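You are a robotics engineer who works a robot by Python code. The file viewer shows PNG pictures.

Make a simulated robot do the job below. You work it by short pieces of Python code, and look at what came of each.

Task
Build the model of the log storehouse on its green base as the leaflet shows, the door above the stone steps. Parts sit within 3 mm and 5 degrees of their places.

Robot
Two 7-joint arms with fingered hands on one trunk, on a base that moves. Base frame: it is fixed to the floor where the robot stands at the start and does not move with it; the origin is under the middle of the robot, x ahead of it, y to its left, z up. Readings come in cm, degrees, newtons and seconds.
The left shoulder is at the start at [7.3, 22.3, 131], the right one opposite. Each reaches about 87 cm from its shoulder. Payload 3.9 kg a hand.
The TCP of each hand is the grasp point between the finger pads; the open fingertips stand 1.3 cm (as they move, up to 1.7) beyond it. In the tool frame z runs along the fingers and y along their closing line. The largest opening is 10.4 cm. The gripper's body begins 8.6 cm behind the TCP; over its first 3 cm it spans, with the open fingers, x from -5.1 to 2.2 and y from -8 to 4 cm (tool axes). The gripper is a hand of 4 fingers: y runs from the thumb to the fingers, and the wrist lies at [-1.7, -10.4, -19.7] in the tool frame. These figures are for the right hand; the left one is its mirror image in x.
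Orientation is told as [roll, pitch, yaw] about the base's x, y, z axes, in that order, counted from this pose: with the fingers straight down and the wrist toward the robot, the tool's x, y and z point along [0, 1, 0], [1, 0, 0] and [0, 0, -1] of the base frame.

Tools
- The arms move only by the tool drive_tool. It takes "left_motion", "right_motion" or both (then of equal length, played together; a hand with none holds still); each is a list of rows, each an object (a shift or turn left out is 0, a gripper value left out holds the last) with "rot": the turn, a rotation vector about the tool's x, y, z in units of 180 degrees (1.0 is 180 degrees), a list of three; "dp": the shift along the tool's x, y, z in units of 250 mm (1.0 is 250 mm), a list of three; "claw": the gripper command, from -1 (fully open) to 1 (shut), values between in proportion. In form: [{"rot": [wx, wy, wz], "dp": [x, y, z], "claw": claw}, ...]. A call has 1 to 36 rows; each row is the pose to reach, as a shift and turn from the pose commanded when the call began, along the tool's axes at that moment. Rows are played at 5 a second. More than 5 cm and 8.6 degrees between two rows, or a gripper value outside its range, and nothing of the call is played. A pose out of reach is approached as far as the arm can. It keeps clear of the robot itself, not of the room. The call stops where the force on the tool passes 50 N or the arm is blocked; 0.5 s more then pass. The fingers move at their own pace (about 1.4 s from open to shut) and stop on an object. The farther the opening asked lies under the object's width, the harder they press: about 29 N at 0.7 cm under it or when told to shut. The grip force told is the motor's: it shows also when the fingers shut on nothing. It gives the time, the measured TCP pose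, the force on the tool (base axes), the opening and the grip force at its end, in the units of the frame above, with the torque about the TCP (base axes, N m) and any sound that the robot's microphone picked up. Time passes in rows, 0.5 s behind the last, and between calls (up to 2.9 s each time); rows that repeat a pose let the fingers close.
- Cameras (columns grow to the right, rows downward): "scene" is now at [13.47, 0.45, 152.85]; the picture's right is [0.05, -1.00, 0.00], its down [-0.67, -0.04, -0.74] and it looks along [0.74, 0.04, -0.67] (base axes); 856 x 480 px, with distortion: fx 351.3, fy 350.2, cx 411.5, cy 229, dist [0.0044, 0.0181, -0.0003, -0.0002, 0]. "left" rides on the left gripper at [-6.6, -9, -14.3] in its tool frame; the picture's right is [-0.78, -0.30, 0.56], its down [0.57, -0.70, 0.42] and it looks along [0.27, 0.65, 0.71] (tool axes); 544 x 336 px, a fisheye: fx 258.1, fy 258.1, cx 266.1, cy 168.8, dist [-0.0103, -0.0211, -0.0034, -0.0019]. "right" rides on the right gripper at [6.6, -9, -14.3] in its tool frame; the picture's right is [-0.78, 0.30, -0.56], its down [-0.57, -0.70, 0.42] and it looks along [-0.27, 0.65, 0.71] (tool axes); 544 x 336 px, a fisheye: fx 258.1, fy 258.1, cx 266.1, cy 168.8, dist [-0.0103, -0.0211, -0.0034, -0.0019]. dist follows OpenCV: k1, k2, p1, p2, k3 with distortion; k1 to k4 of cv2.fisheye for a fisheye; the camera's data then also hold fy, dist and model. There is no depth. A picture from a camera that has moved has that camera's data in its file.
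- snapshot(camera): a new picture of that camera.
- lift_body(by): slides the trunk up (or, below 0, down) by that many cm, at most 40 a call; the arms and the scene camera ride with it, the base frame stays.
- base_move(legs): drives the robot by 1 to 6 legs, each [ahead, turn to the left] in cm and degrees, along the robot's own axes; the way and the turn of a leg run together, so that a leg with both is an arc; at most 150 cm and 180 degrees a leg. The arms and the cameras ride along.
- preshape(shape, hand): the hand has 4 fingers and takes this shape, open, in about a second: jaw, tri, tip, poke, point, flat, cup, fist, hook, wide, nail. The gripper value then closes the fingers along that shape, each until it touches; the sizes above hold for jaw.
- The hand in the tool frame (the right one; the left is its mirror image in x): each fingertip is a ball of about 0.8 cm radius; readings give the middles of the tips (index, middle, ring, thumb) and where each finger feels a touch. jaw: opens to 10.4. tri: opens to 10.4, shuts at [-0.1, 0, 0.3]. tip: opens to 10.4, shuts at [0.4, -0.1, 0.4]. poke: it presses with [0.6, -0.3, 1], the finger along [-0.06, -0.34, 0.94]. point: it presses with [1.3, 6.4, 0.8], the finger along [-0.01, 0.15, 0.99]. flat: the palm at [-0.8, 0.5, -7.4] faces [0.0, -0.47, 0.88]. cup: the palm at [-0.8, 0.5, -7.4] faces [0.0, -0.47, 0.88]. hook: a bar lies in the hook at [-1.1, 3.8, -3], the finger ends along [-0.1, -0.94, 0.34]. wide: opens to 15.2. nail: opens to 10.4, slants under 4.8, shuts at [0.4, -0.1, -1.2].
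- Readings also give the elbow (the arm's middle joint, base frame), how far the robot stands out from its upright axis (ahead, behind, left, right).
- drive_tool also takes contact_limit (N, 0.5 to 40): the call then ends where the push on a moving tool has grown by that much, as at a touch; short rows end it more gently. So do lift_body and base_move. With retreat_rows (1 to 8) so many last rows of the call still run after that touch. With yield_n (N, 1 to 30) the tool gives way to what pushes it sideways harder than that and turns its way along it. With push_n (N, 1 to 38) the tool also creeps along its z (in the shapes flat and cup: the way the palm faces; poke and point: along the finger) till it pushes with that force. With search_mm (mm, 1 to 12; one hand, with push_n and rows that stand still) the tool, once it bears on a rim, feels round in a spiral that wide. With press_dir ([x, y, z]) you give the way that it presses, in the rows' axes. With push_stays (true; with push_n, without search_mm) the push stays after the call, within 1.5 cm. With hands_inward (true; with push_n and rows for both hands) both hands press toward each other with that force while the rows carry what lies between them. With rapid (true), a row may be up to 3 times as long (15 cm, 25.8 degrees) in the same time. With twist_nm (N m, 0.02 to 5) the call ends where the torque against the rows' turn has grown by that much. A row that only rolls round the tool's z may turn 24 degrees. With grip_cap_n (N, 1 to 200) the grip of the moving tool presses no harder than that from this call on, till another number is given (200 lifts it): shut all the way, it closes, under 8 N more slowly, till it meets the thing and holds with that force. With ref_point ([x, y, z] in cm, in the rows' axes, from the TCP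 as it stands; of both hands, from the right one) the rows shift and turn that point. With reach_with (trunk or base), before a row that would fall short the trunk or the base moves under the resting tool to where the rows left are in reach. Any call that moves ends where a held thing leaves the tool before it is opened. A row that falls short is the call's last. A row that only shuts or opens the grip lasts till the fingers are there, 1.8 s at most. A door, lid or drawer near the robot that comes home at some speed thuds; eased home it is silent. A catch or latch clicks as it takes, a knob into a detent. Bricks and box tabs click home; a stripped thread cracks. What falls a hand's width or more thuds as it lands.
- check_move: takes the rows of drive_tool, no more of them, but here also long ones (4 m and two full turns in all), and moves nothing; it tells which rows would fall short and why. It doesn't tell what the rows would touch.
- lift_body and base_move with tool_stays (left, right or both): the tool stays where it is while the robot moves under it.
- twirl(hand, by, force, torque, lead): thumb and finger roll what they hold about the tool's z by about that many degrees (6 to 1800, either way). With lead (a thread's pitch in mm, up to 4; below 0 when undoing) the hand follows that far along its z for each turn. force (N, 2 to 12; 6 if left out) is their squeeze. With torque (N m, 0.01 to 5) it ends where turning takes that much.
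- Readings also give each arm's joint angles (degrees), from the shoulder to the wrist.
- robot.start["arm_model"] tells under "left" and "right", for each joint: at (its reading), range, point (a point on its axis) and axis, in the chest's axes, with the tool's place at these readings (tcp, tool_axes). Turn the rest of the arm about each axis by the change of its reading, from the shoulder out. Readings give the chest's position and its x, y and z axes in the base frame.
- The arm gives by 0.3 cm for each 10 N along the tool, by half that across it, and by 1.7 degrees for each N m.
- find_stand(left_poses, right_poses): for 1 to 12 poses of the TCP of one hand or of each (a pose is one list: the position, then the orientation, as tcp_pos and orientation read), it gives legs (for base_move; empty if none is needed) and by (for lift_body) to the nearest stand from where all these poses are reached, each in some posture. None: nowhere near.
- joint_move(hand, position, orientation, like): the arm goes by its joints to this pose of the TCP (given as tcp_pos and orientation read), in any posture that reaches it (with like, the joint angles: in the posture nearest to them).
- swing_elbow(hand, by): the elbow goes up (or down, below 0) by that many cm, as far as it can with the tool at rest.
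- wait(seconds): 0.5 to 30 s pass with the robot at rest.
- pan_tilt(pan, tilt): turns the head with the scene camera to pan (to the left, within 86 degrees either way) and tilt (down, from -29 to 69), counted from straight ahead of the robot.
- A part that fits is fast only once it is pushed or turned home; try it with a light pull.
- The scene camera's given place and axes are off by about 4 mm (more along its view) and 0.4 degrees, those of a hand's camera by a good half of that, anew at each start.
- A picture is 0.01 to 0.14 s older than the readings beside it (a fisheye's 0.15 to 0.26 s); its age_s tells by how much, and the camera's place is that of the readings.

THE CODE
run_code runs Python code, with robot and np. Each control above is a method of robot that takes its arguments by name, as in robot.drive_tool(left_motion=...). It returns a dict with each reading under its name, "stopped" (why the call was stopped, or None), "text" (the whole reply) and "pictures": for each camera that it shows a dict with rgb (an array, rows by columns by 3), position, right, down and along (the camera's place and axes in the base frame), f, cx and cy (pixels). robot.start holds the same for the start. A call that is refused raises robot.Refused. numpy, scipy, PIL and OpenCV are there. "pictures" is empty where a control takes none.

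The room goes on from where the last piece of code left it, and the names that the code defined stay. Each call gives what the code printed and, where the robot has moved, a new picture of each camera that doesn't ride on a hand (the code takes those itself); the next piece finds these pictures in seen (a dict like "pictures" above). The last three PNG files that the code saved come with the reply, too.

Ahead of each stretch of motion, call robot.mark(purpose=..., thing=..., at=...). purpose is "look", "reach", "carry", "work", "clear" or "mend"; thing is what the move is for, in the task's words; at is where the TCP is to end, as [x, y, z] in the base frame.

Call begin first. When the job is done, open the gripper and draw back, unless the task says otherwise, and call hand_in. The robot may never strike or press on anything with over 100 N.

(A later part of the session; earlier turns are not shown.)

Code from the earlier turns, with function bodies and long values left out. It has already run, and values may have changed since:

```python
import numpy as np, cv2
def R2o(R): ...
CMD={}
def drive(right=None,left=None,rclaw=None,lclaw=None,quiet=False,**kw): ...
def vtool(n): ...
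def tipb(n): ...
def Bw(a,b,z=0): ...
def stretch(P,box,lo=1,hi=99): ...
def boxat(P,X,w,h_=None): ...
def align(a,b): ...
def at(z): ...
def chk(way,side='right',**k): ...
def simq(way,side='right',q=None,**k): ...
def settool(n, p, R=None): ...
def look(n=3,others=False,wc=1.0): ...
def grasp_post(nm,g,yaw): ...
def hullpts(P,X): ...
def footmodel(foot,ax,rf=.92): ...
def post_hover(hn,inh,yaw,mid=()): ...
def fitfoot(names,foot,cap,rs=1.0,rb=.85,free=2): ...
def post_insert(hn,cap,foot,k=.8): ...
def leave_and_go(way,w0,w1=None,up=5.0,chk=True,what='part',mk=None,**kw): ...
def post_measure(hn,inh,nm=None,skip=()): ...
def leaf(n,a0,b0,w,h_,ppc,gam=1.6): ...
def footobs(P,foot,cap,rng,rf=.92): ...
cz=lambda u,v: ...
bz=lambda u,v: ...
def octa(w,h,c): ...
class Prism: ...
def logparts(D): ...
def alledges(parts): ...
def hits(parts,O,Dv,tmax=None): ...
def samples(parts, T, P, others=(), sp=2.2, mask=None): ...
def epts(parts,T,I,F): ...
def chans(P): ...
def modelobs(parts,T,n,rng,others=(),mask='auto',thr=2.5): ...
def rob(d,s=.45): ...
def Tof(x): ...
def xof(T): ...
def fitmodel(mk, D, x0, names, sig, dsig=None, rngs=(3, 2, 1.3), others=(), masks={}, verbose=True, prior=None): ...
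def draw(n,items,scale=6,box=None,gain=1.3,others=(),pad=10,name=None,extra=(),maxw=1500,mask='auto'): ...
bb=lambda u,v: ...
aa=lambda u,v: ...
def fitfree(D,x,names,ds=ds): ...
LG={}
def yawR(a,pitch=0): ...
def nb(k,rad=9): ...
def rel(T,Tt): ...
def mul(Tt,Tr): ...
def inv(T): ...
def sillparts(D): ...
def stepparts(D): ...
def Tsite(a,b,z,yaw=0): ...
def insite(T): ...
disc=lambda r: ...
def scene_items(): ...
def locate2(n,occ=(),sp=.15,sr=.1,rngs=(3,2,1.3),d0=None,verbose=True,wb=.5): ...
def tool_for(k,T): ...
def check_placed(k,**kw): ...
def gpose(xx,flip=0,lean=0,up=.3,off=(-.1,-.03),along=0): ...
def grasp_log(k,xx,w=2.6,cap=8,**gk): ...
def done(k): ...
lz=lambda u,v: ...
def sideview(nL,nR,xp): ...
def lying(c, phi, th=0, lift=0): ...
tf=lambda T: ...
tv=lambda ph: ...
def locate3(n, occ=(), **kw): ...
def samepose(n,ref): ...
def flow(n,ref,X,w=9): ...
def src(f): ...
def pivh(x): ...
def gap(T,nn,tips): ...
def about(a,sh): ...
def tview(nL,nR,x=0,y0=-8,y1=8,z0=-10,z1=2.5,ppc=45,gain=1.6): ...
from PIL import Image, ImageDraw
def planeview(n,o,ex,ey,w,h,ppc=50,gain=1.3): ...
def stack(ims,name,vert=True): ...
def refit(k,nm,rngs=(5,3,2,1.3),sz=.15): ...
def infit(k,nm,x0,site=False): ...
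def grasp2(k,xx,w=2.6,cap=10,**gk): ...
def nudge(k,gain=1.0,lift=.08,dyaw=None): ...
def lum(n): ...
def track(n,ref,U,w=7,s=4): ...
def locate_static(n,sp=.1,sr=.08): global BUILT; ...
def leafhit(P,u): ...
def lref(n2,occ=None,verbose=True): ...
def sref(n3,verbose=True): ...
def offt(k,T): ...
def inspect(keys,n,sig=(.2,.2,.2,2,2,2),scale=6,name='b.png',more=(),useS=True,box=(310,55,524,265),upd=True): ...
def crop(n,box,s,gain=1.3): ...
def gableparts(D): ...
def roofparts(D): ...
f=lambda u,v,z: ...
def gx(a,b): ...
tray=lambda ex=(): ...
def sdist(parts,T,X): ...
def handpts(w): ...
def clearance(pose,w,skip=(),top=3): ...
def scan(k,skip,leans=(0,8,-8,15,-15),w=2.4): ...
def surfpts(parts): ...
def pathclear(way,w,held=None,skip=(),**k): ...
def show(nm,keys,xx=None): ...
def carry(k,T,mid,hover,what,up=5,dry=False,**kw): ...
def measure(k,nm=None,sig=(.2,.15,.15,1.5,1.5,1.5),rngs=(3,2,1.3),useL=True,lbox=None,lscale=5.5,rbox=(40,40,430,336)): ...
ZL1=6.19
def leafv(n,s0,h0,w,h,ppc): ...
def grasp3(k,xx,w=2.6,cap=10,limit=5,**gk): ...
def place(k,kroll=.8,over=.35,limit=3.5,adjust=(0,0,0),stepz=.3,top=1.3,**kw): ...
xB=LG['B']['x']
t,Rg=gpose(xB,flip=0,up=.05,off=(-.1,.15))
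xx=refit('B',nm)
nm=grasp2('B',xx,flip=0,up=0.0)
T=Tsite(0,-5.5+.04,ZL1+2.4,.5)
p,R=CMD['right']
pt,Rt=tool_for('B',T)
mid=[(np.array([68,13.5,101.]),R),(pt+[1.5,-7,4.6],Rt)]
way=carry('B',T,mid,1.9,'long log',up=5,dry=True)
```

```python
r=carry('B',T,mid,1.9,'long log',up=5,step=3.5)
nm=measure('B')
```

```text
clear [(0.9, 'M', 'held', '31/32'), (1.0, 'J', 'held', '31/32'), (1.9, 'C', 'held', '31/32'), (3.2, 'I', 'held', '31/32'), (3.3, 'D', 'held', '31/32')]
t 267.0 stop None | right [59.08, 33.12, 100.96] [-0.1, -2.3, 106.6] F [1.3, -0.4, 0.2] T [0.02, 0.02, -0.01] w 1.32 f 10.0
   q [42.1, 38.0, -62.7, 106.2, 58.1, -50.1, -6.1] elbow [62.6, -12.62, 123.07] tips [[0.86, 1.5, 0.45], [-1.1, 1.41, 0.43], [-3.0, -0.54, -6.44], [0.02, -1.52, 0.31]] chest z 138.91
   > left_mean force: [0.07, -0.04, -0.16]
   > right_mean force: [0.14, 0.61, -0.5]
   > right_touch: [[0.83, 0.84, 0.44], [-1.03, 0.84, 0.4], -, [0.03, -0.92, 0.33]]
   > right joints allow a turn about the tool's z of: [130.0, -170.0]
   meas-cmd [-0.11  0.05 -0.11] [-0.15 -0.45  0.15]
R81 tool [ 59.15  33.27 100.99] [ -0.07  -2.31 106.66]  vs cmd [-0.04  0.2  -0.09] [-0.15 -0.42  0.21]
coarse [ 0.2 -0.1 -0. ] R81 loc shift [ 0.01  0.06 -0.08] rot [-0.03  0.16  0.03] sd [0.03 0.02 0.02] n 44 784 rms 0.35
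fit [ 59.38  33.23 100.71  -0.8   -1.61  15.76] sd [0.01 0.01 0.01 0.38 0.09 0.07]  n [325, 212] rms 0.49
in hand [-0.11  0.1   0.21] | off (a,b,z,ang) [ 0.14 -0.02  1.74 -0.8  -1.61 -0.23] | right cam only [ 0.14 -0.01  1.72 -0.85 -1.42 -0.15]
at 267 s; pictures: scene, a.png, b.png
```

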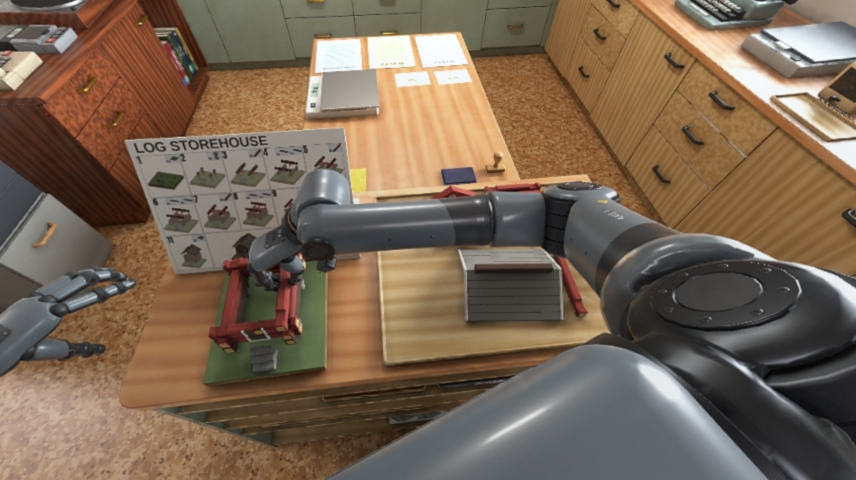

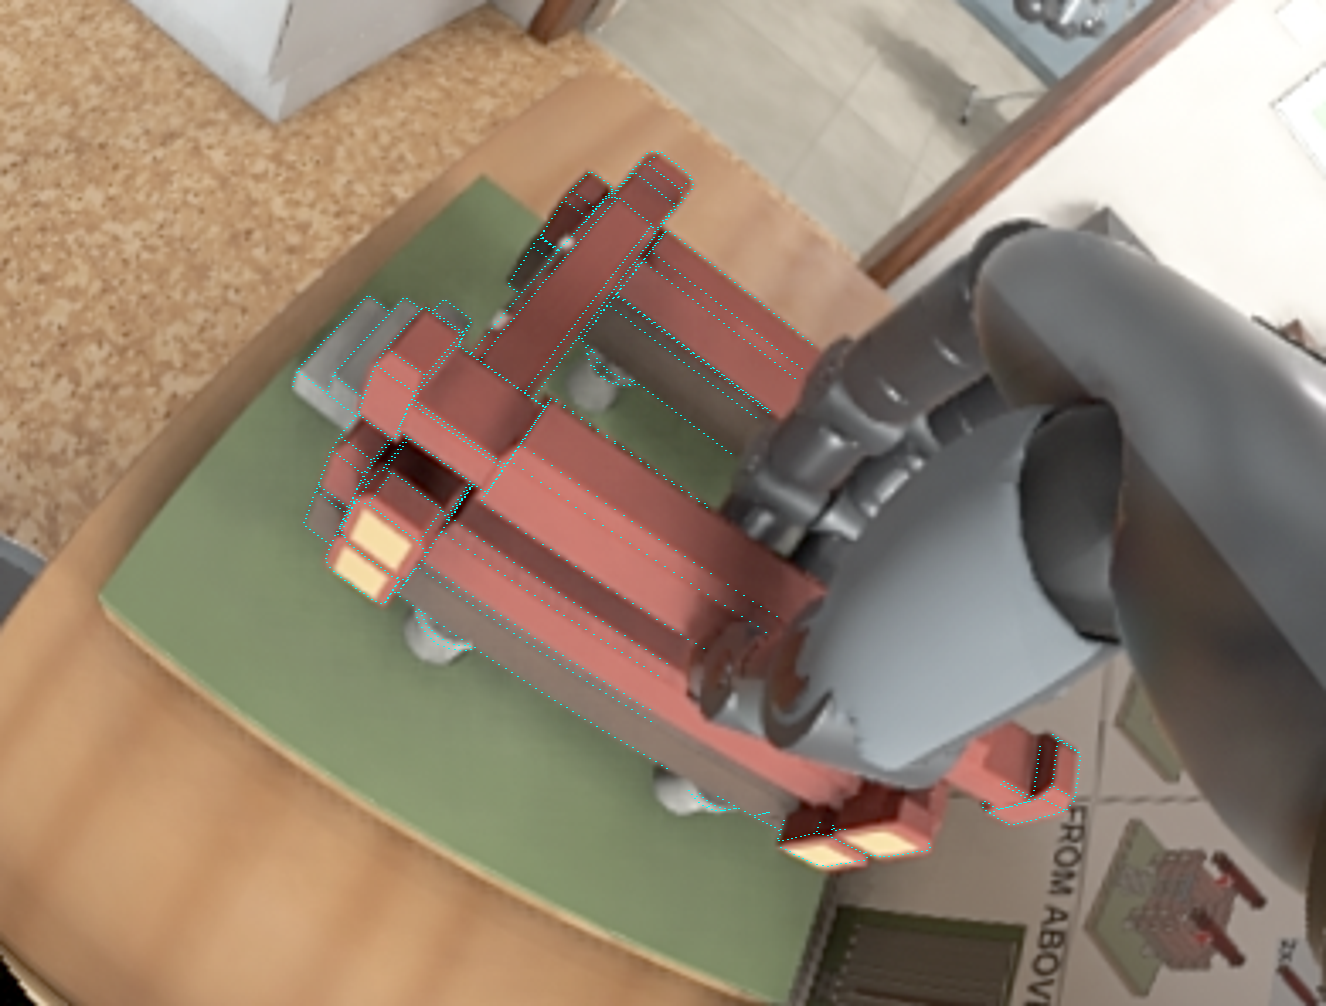

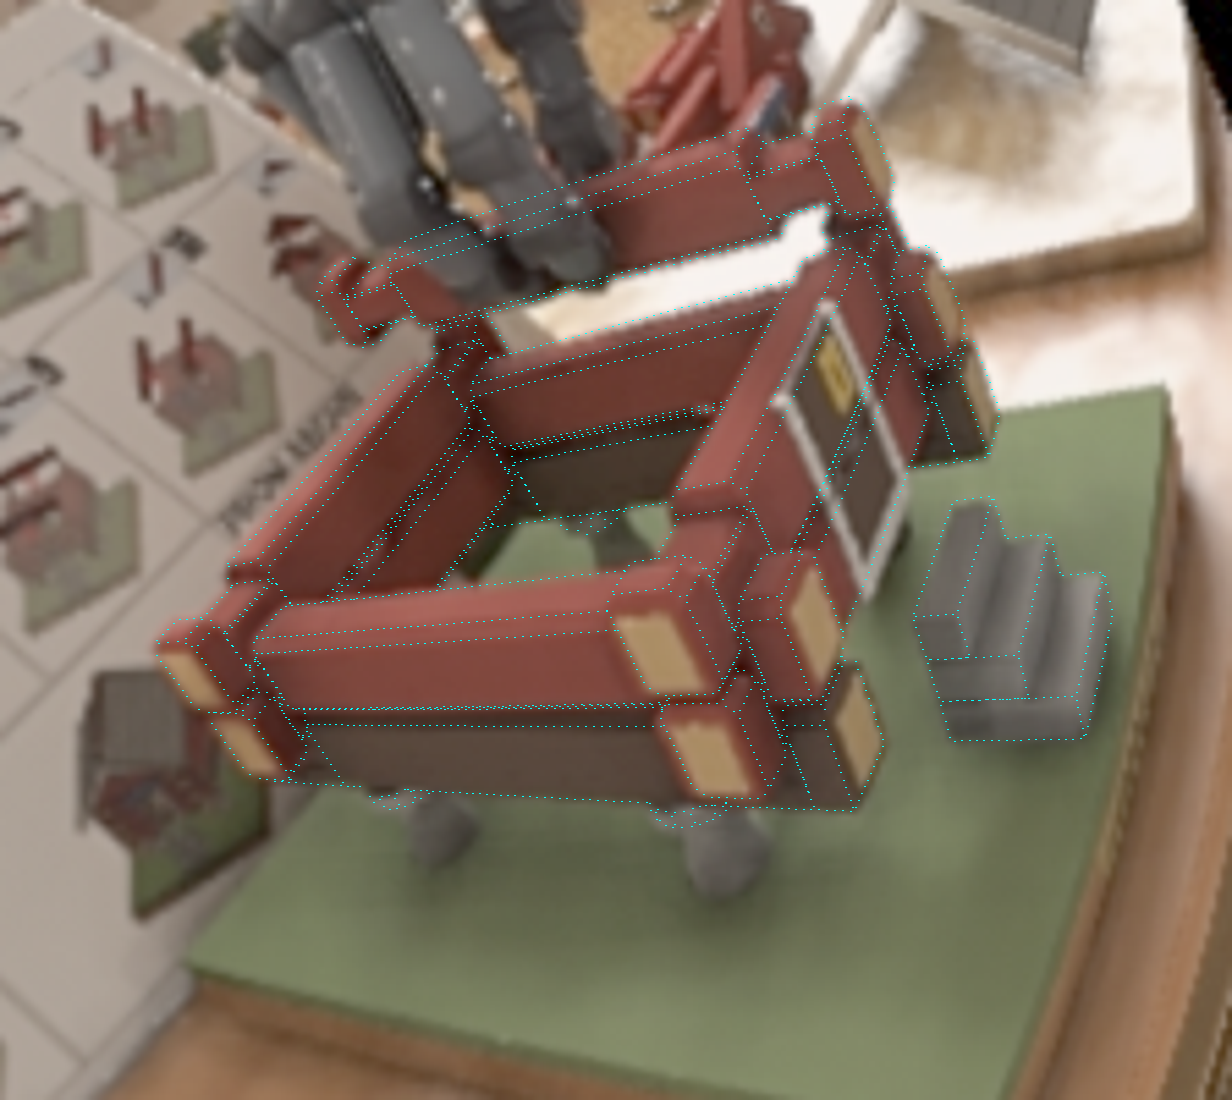

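```python
r=place('B')
nm=check_placed('B')
```

```text
t 269.3 stop stopped in row 9 (right hand): the force on the tool changed by as much as was asked; the commanded pose now lies on the row's line, as far along as the tool got | right [58.97, 33.23, 99.25] [1.4, -3.1, 106.5] F [0.0, 0.8, 0.8] T [-0.02, 0.02, -0.06] w 1.47 f 10.2
   q [41.1, 37.0, -63.1, 103.7, 59.5, -48.1, -8.2] elbow [61.98, -12.18, 122.34] tips [[0.77, 1.43, 0.47], [-1.1, 1.41, 0.43], [-3.02, -0.37, -6.52], [0.02, -1.49, 0.16]] chest z 138.9
   > right_touch: [[0.77, 0.88, 0.42], [-1.1, 0.85, 0.37], -, [-0.07, -0.96, 0.26]]
   > right joints allow a turn about the tool's z of: [120.0, -170.0]
   > stopped in row 9 (right hand): the force on the tool changed by as much as was asked; the commanded pose now lies on the row's line, as far along as the tool got
   meas-cmd [-0.2   0.15  0.42] [ 0.19 -0.25 -0.37]
   (synced)
R82 tool [58.94 33.28 99.32] [  1.43  -3.02 106.54]  vs cmd [-0.03  0.05  0.07] [-0.08  0.01  0.04]
coarse [ 0.2 -0.1 -0.1] R82 loc shift [0.03 0.01 0.  ] rot [-0.06  0.14  0.06] sd [0.03 0.02 0.02] n 43 790 rms 0.37
fit [59.2  33.25 99.01 -0.59  0.22 15.92] sd [0.01 0.01 0.01 0.42 0.1  0.08]  n [323, 189] rms 0.54
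in hand [-0.09  0.07  0.16] | off (a,b,z,ang) [-0.02  0.05  0.04 -0.59  0.22 -0.07] | right cam only [-0.03  0.12 -0.08 -0.96 -0.22 -0.51]
at 269 s; pictures: scene, a.png, b.png
```

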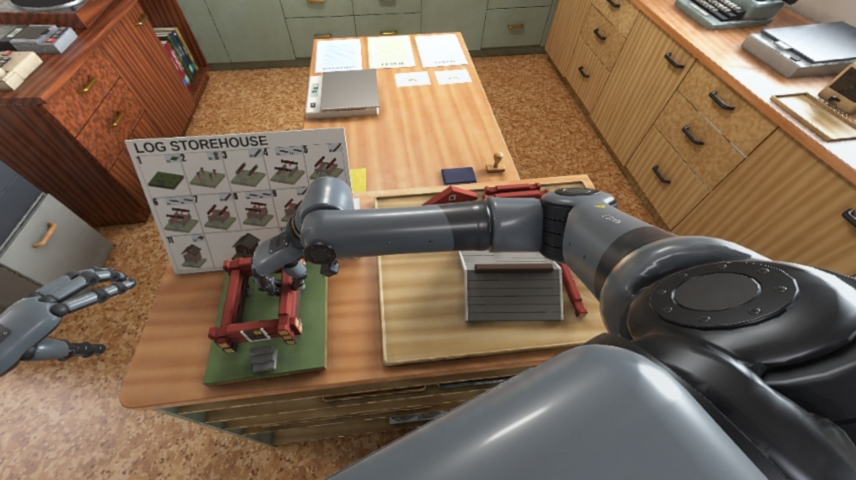

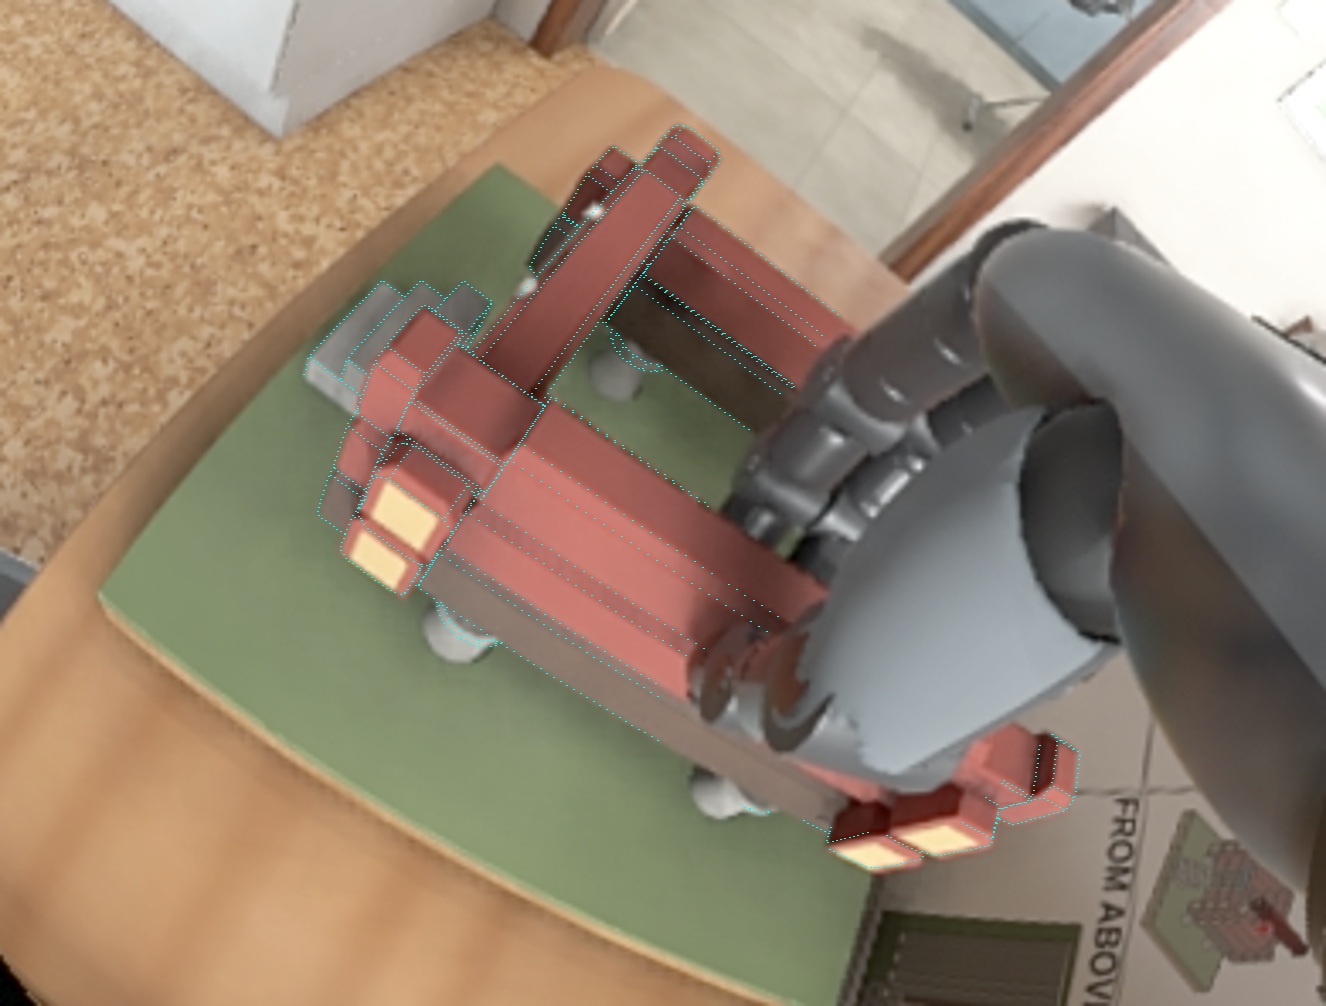

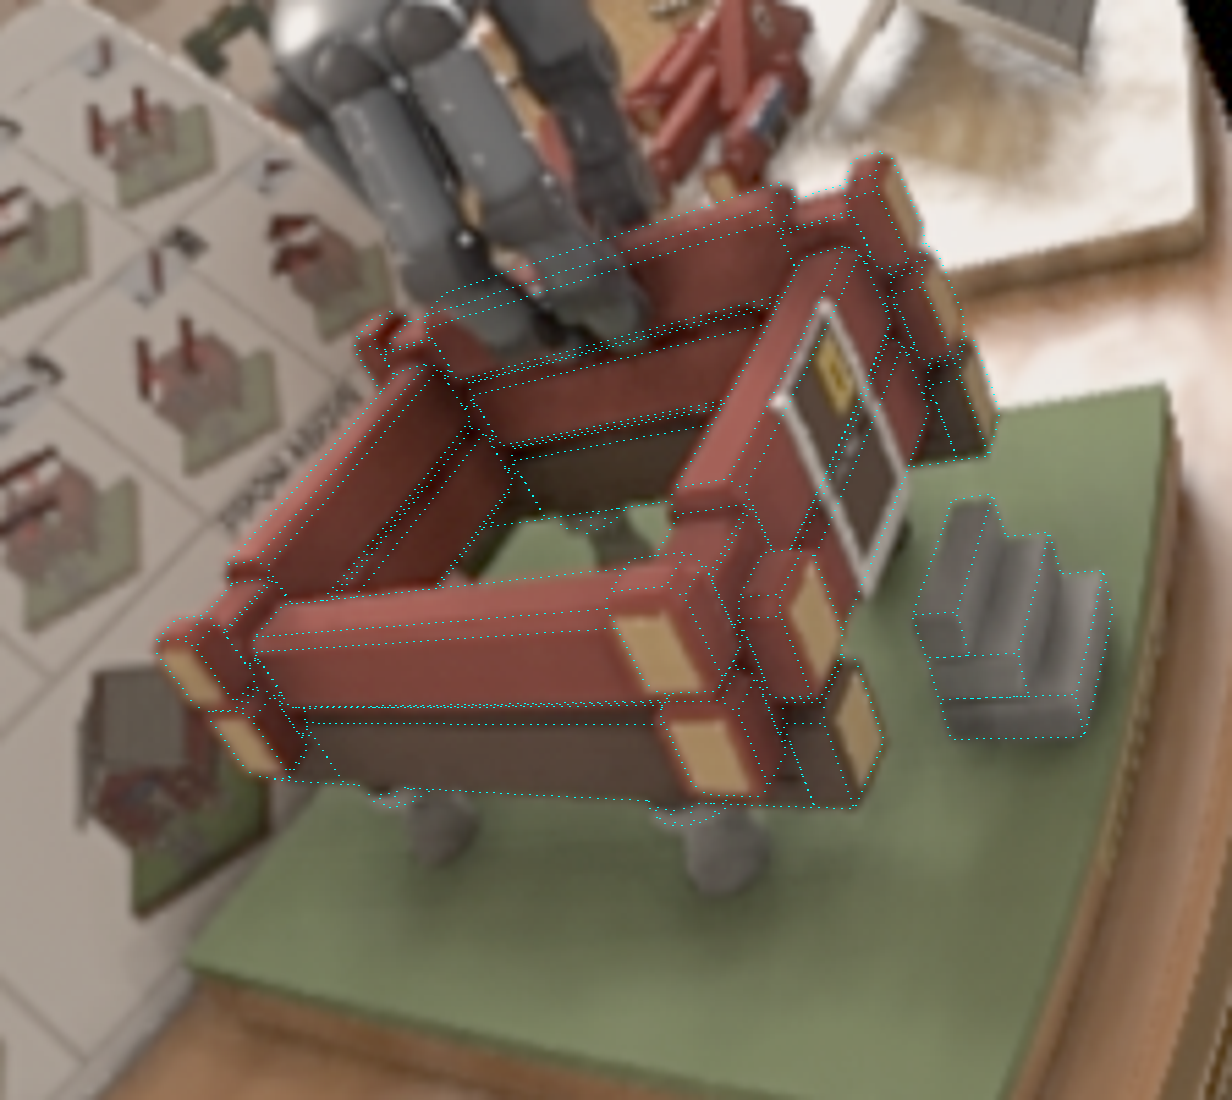

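```python
done('B')
for k in 'GH':
    x,_=fitmodel(logparts,LG[k]['D'],LG[k]['x'],['R55','R56','S55'],[.4,.4,.1,.5,.3,2],rngs=(3,2,1.3),others=nb(k)); x[3:5]=0; LG[k]['x']=x
xG=LG['G']['x']; TG=Tof(xG); print('H in G',rel(Tof(LG['H']['x']),TG)[0].round(2),LG['H']['x'][5]-xG[5])
THUMB=np.array([0,-2.2,.32])
def hookpose(xG,s,h,yaw=-6,pitch=-17):
    R=yawR(yaw,pitch); T=Tof(xG); return T[0]+T[1]@[s,0,h]-R@THUMB,R
h0=hookpose(xG,-7,1.6); h1=hookpose(xG,-16.3,1.6)
print(h0[0],h1[0],clearance(h0,2.7,top=4))
p,R=CMD['right']
way=[(np.array([72,8,104]),yawR(60,-5)),(h0[0]+[-6,3,8],h0[1]),(h0[0]+[0,0,5],h0[1]),(h0[0]+[0,0,2.3],h0[1])]
x1=xG.copy(); x1[:3]+=TG[1]@[-9,0,0]; t,Rg=gpose(x1,flip=180,up=0,off=(-.1,.15))
pathclear([(p+[0,0,5],R)]+way,2.7,skip=('B',)); full=[(p+[0,0,5],R)]+way+[h0,h1,(h1[0]+[0,0,2],h1[1]),(t+[0,0,4],Rg),(t,Rg)]
print(chk(full)); print(simq(full)[::3].round(0)); print(clearance((t,Rg),2.6,skip=('G',)))
```

```text
fit [ 97.4  -13.6   89.72   0.43  -0.37 104.99] sd [0.01 0.01 0.02 0.19 0.16 0.12]  n [468, 527, 153] rms 0.48
fit [100.16 -12.52  89.62   0.8   -0.31 104.15] sd [0.02 0.01 0.02 0.26 0.18 0.18]  n [335, 294, 108] rms 0.46
H in G [ 0.33 -2.95 -0.1 ] -0.8393225957369026
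[101.20609212 -20.57316415  92.2676346 ] [103.61118709 -29.55678915  92.2676346 ] [(0.25, 'G', 'thumb'), (1.2, 'H', 'index'), (6.74, 'g2', 'camera'), (9.64, 'F', 'thumb')]
clear [(1.4, 'C', 'thumb', '0/53'), (2.2, 'G', 'thumb', '52/53'), (2.8, 'H', 'thumb', '52/53'), (3.5, 'dk2', 'thumb', '0/53'), (4.4, 'J', 'index', '0/53')]
every row is in reach
right fingertips at the last pose, as now bent (base frame): [[100.5, -21.2, 89.6], [101.0, -23.0, 89.6], [99.8, -25.3, 96.5], [97.9, -22.7, 89.8]]
[[ 42.  38. -62. 105.  60. -50.  -7.   0.  63. -12. 123.]
 [ 30.  54. -53. 122.  50. -50.   9.   0.  61. -22. 124.]
 [  8.  69. -39. 130.  38. -43.  25.   0.  57. -32. 127.]
 [-14.  71. -20. 127.  26. -39.  40.   0.  51. -36. 128.]
 [-20.  60. -10. 117.  14. -41.  50.   0.  47. -36. 124.]
 [-14.  50.  -4. 101.   3. -44.  61.   0.  47. -33. 120.]
 [  1.  46.  -7.  71.   1. -33.  61.   0.  52. -28. 119.]
 [  6.  56. -16.  55.  20. -18.  53.   0.  55. -29. 122.]
 [ 13.  67. -33.  64.  65. -27.  17.   0.  58. -30. 127.]]
[(-0.14, 'H', 'index'), (7.53, 'g2', 'thumb'), (11.59, 'K', 'body')]
at 269 s; pictures: scene
```

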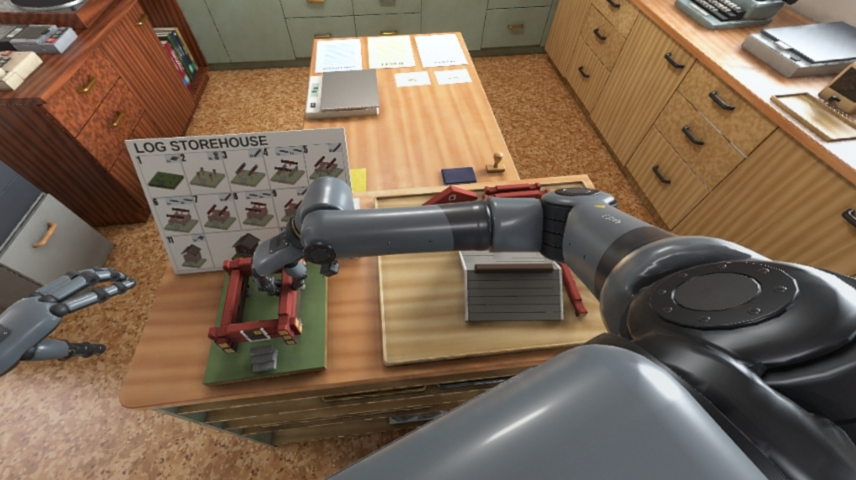

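```python
pathclear([(CMD['right'][0]+[0,0,5],CMD['right'][1])]+way,2.7,skip=('B',),rnd=3)
r=leave_and_go(way,2.6,2.7,what='long log',mk=('long log',h0[0].round(1)),rnd=3)
n=look(others=True,n=6); print(n)
xG=refit('G',n); print(xG.round(2),LG['G']['x'].round(2))
xH=refit('H',n); print(xH.round(2),LG['H']['x'].round(2))
draw(n,[(LG['G']['parts'],Tof(xG)),(LG['H']['parts'],Tof(xH))],2.6,box=(0,0,544,336),name='a.png',gain=1.3)
inspect(['B','J','M'],n)
```

```text
clear [(1.4, 'C', 'thumb', '0/53'), (2.2, 'G', 'thumb', '52/53'), (2.8, 'H', 'thumb', '52/53'), (3.5, 'dk2', 'thumb', '0/53'), (4.4, 'J', 'index', '0/53')]
t 275.4 stop None | right [101.02, -20.68, 94.46] [0.3, -17.0, -6.1] F [0.3, -0.2, 0.5] T [0.0, -0.01, -0.02] w 2.57 f 0.0
   q [2.2, 46.7, -9.2, 67.9, -0.4, -30.2, 64.6] elbow [52.35, -27.98, 118.75] tips [[0.96, 2.13, 0.34], [-1.04, 2.09, 0.38], [-2.98, -0.73, -5.42], [0.0, -2.16, 0.38]] chest z 138.9
   > right joints allow a turn about the tool's z of: [100.0, -80.0]
   meas-cmd [-0.19 -0.11 -0.11] [ 0.29 -0.03 -0.01]
R83 tool [100.94 -20.66  94.56] [  0.17 -16.96  -6.08]  vs cmd [-0.27 -0.09 -0.01] [ 0.16  0.02 -0.03]
R83
fit [ 97.44 -13.69  89.56   0.81  -0.27 104.94] sd [0.01 0.01 0.02 0.21 0.22 0.11]  n [447] rms 0.43
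[ 97.44 -13.69  89.56   0.81  -0.27 104.94] [ 97.4  -13.6   89.72   0.     0.   104.99]
fit [100.17 -12.64  89.46   0.84  -0.1  103.92] sd [0.02 0.01 0.02 0.28 0.25 0.18]  n [447] rms 0.46
[100.17 -12.64  89.46   0.84  -0.1  103.92] [100.16 -12.52  89.62   0.     0.   104.15]
B off (a,b,z, angles) [-0.07  0.08  0.07 -0.28 -0.02  0.  ]
J off (a,b,z, angles) [ 0.03 -0.02  0.08  0.51  0.09 -0.2 ]
M off (a,b,z, angles) [-0.04  0.12  0.06  1.12  0.96 -1.64]
at 275 s; pictures: scene, a.png, b.png
```

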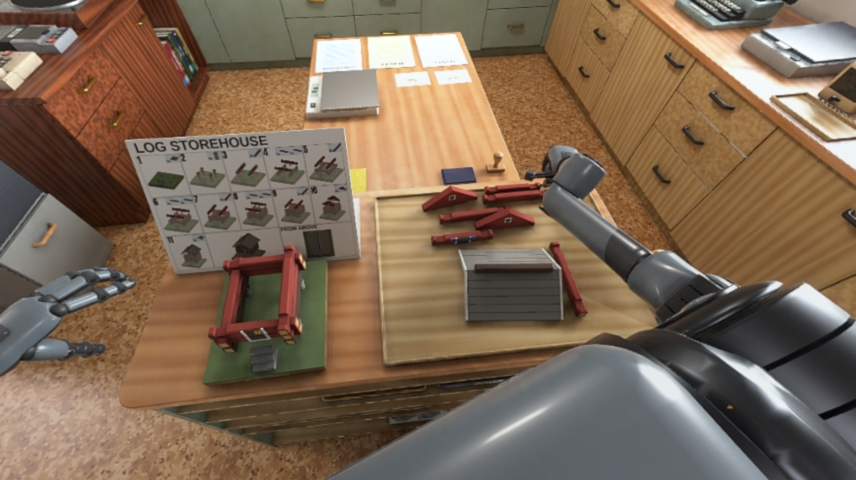

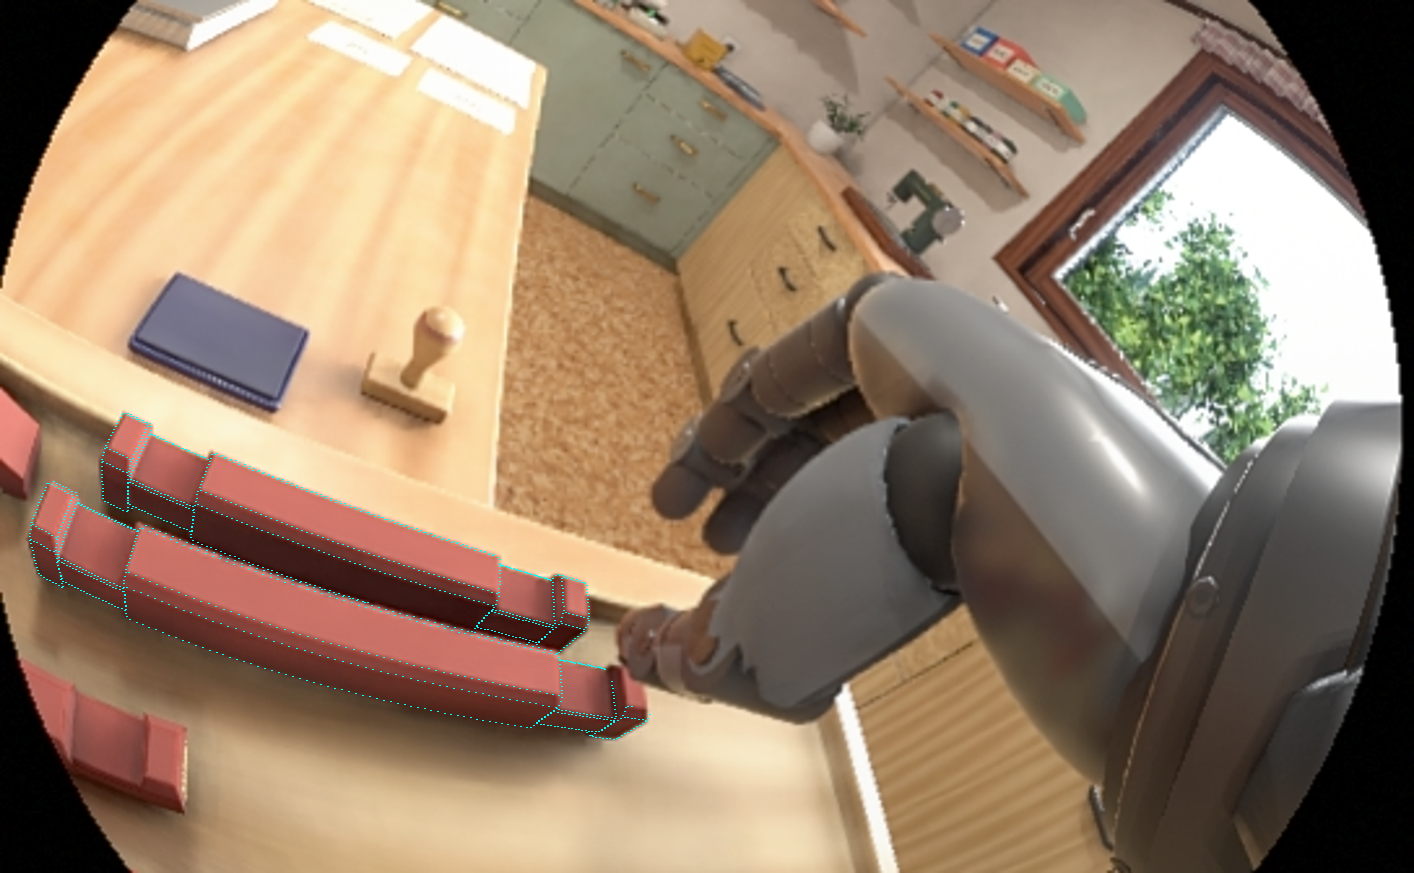

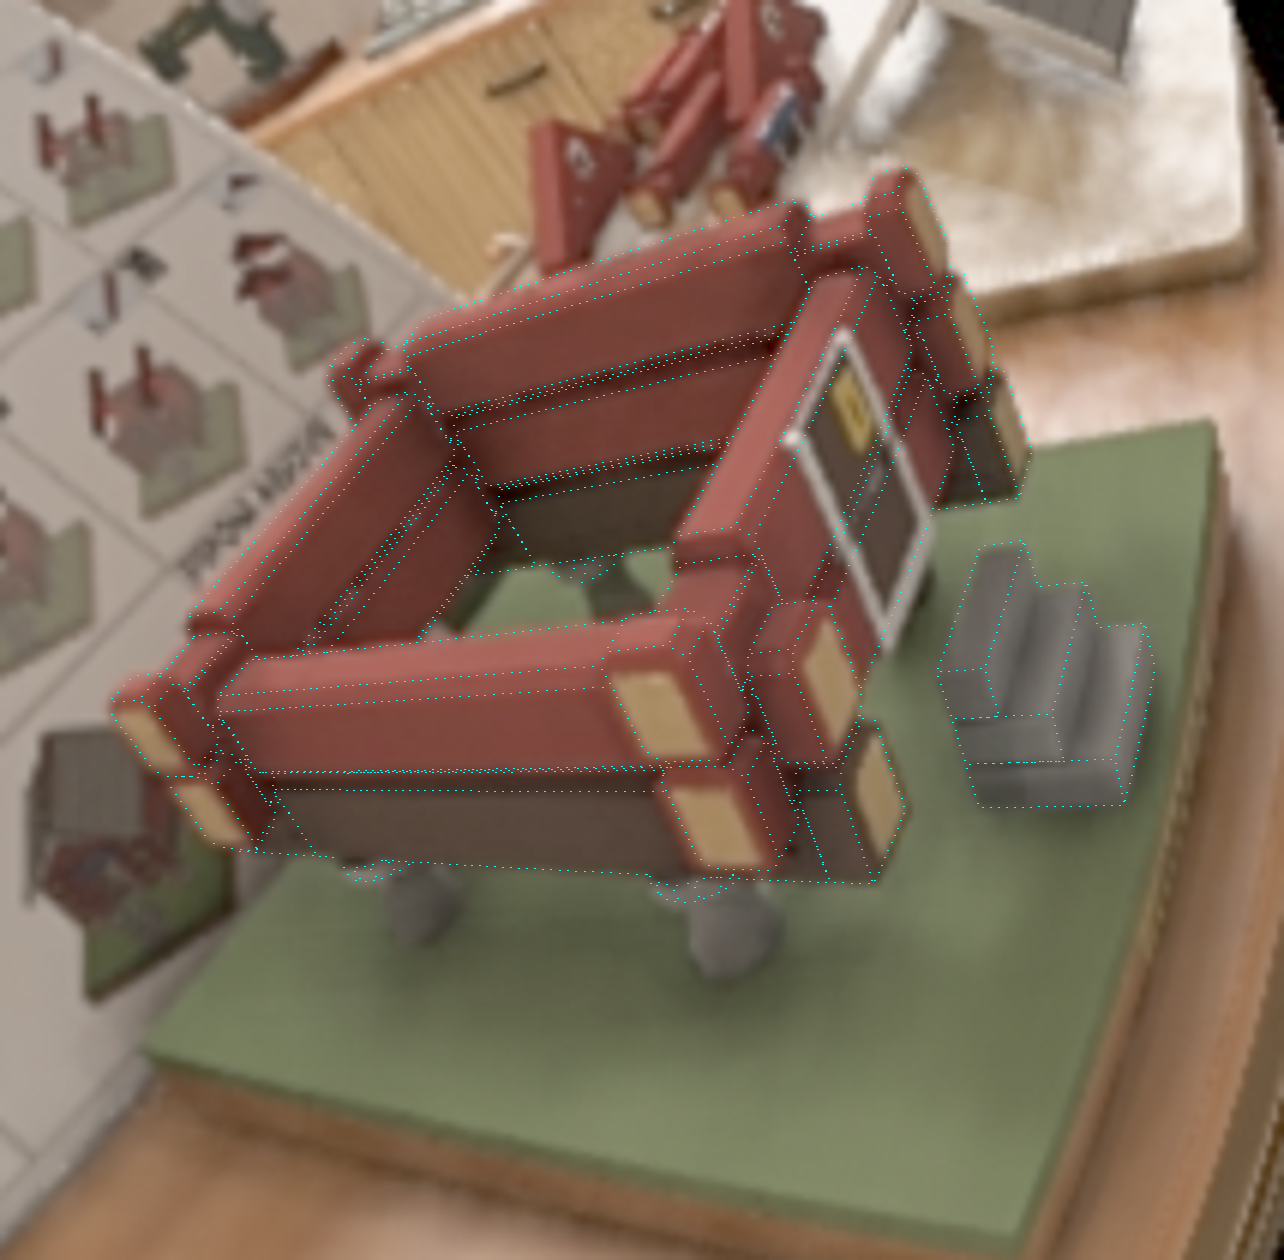

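```python
LG['G']['x']=xG.copy(); LG['H']['x']=xH.copy()
for k_ in 'GH': LG[k_]['x'][3:5]=0
xG=LG['G']['x']; TG=Tof(xG)
pv,Rv=vtool(n); CMD['right']=(pv,Rv)
th=pv+Rv@np.array([0,-2.16,.38]); print('thumb in G frame',(TG[1].T@(th-TG[0])).round(2))
THUMB=np.array([0,-2.16,.38])
a0=hookpose(xG,-7.1,1.55); a1=hookpose(xG,-7.25-9.7,1.55)
print(a0[0],a1[0]); print(clearance(a0,2.6,skip=('G',)))
print(chk([a0,a1]))
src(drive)
# tray right rim: planeview
stack([planeview('S'+n[1:],np.array([110,-45,89.5]),np.array([0,1.,0])*1,np.array([-1.,0,0]),45,25,ppc=24).transpose(Image.FLIP_LEFT_RIGHT),planeview(n,np.array([110,-45,89.5]),np.array([0,1.,0])*1,np.array([-1.,0,0]),45,25,ppc=24).transpose(Image.FLIP_LEFT_RIGHT)],'a.png')
```

```text
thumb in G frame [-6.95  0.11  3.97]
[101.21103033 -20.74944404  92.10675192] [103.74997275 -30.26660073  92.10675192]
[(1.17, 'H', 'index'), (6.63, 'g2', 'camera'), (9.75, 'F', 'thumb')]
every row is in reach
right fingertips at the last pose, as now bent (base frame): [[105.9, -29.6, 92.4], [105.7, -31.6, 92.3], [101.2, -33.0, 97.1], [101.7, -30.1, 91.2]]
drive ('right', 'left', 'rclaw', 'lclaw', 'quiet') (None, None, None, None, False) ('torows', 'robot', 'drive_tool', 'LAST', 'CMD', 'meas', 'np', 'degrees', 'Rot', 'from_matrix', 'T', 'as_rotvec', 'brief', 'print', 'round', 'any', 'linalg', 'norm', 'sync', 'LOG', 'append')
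at 275 s; pictures: scene, a.png
```

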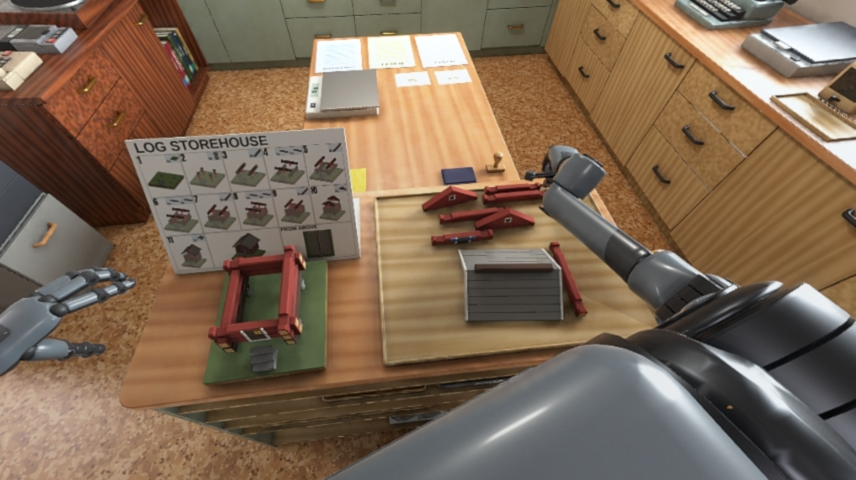

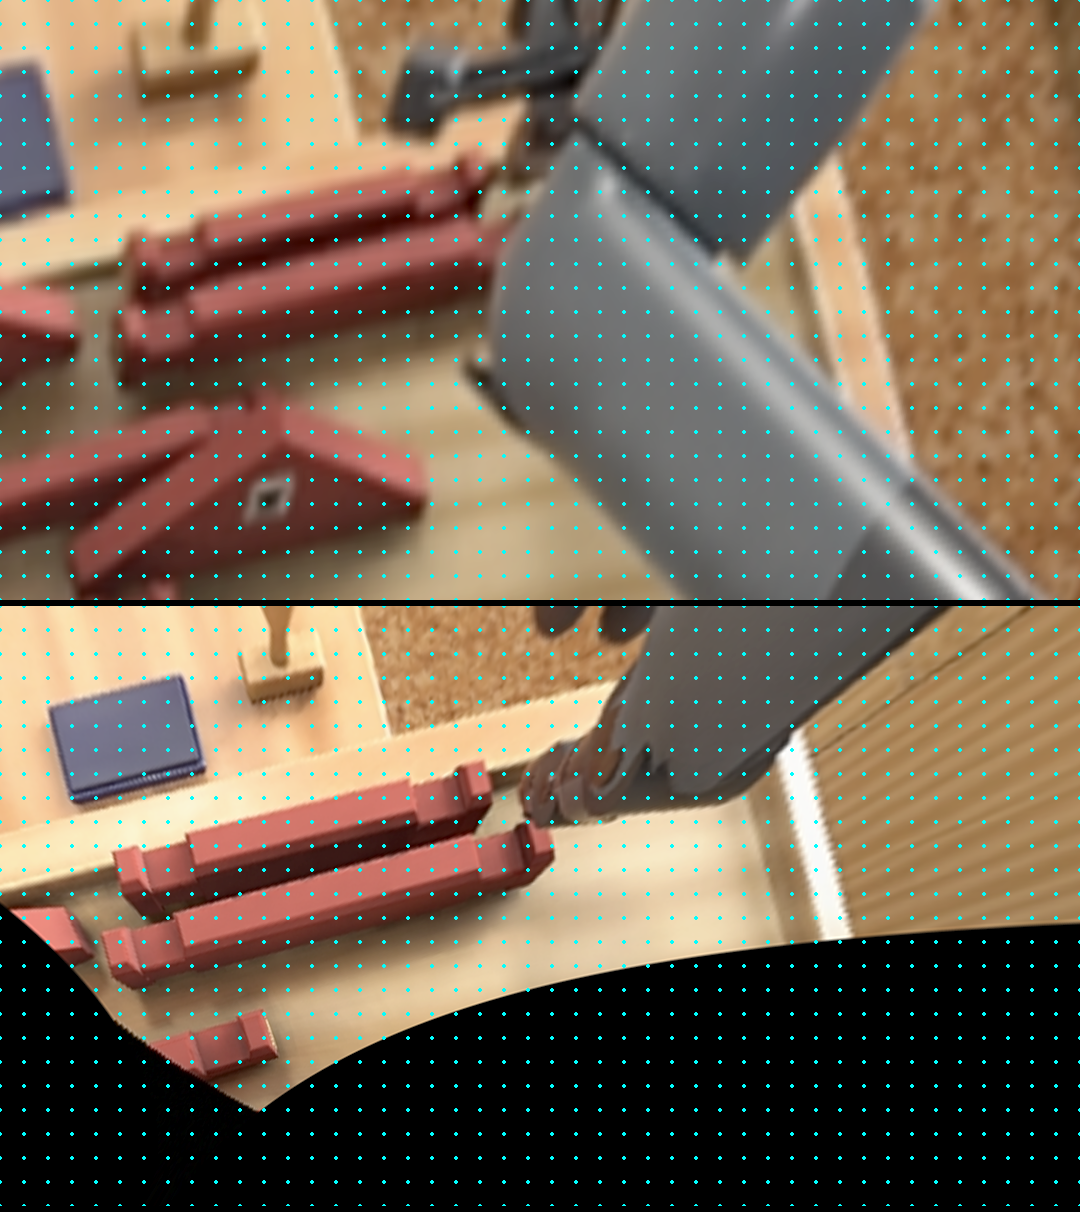

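```python
robot.mark(purpose='reach',thing='long log',at=a0[0].round(1).tolist())
ps=[hookpose(xG,-7.0,h) for h in (2.9,2.1,1.75,1.55)]
r=drive(right=ps+[ps[-1]],contact_limit=2)
n=look(others=False,n=4)
pv,Rv=vtool(n); th=pv+Rv@THUMB; print('thumb in G frame',(TG[1].T@(th-TG[0])).round(2))
draw(n,[(LG['G']['parts'],Tof(xG)),(LG['H']['parts'],Tof(xH))],4,box=(60,100,400,336),name='a.png',gain=1.3)
```

```text
t 277.3 stop stopped in row 5 (right hand): the force on the tool changed by as much as was asked; the commanded pose now lies on the row's line, as far along as the tool got | right [101.17, -20.62, 92.31] [0.2, -17.0, -6.0] F [-0.1, 0.6, 0.6] T [0.0, 0.03, 0.02] w 2.63 f 0.1
   q [4.3, 43.8, -9.2, 62.2, -3.8, -26.8, 65.2] elbow [52.68, -26.32, 118.12] tips [[0.96, 2.13, 0.34], [-1.04, 2.09, 0.38], [-2.98, -0.73, -5.42], [0.0, -2.16, 0.38]] chest z 138.9
   > right_touch: [-, -, -, [0.41, -2.51, 1.34]]
   > right joints allow a turn about the tool's z of: [90.0, -70.0]
   > stopped in row 5 (right hand): the force on the tool changed by as much as was asked; the commanded pose now lies on the row's line, as far along as the tool got
   meas-cmd [-0.02  0.03  0.2 ] [ 0.19 -0.02  0.06]
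   (synced)
R84 tool [101.19 -20.64  92.17] [  0.22 -17.03  -5.99]  vs cmd [ 0.02 -0.02 -0.14] [ 0.01 -0.03  0.01]
thumb in G frame [-6.97  0.    1.7 ]
at 277 s; pictures: scene, a.png
```

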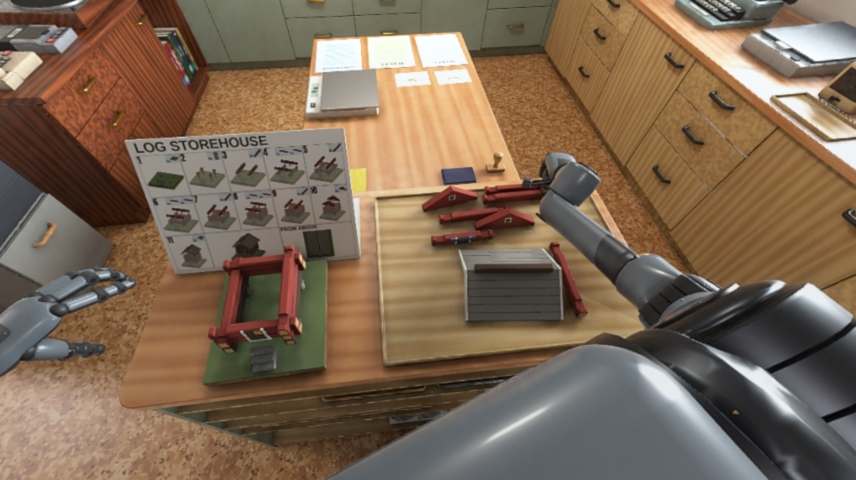

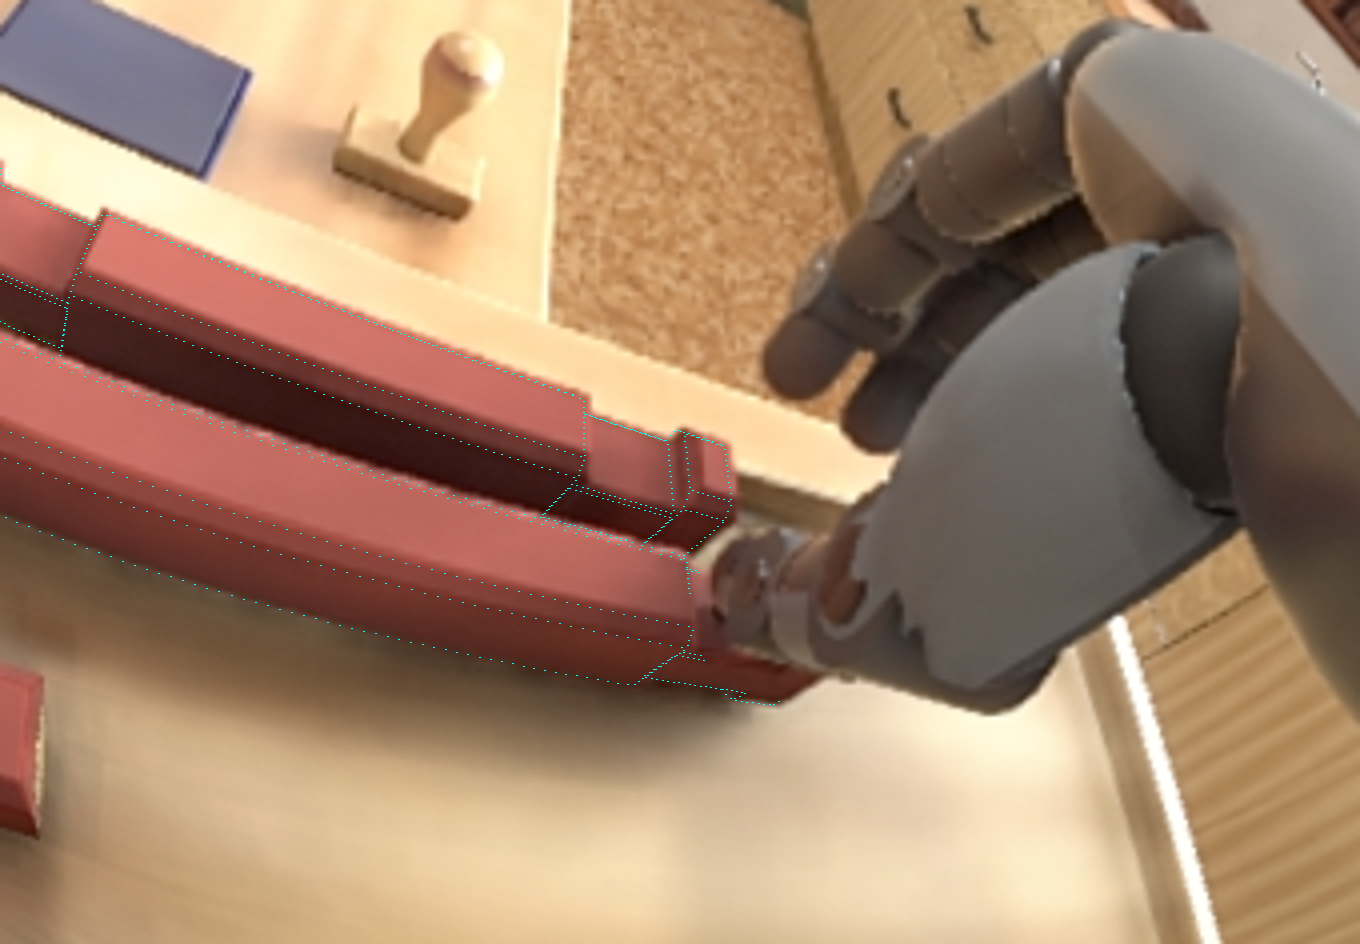

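```python
p,R=CMD['right']; ex=TG[1][:,0]; ey=TG[1][:,1]
dv=-ex*9.9+ey*0.35
print(ey)
robot.mark(purpose='work',thing='long log',at=(p+dv).round(1).tolist())
ps=[(p+dv*f+[0,0,.03],R) for f in (.06,.2,.4,.6,.8,.94,1,1)]
r=drive(right=ps,contact_limit=6)
n=look(others=True,n=5)
xg=xG.copy(); xg[:3]+=-ex*9.6+ey*.15; LG['G']['x']=xg
xg=refit('G',n,rngs=(8,5,3,2,1.3)); print(xg.round(2),(TG[1].T@(xg[:3]-TG[0])).round(2))
draw(n,[(LG['G']['parts'],Tof(xg)),(LG['H']['parts'],Tof(xH))],2.6,box=(0,0,544,336),name='a.png',gain=1.3)
```

```text
[-0.9662088  -0.25776065  0.        ]
t 281.8 stop None | right [103.49, -30.27, 92.28] [0.2, -17.0, -6.1] F [-0.1, 0.6, 0.6] T [0.0, 0.0, -0.01] w 2.73 f 0.0
   q [8.6, 51.8, -15.4, 46.6, 13.6, -13.3, 56.8] elbow [55.55, -27.73, 121.36] tips [[0.96, 2.13, 0.34], [-1.04, 2.09, 0.38], [-2.98, -0.73, -5.42], [0.0, -2.16, 0.38]] chest z 138.94
   > right joints allow a turn about the tool's z of: [70.0, -10.0]
   meas-cmd [ 0.1   0.02 -0.  ] [-0.01  0.03 -0.11]
R85 tool [103.47 -30.46  92.36] [  0.2  -16.9   -6.01]  vs cmd [ 0.08 -0.17  0.08] [-0.01  0.13 -0.02]
fit [ 99.69 -23.08  89.71   1.47  -0.32 104.69] sd [0.01 0.01 0.02 0.21 0.2  0.12]  n [454] rms 0.45
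[ 99.69 -23.08  89.71   1.47  -0.32 104.69] [-9.66  0.25  0.15]
at 282 s; pictures: scene, a.png
```

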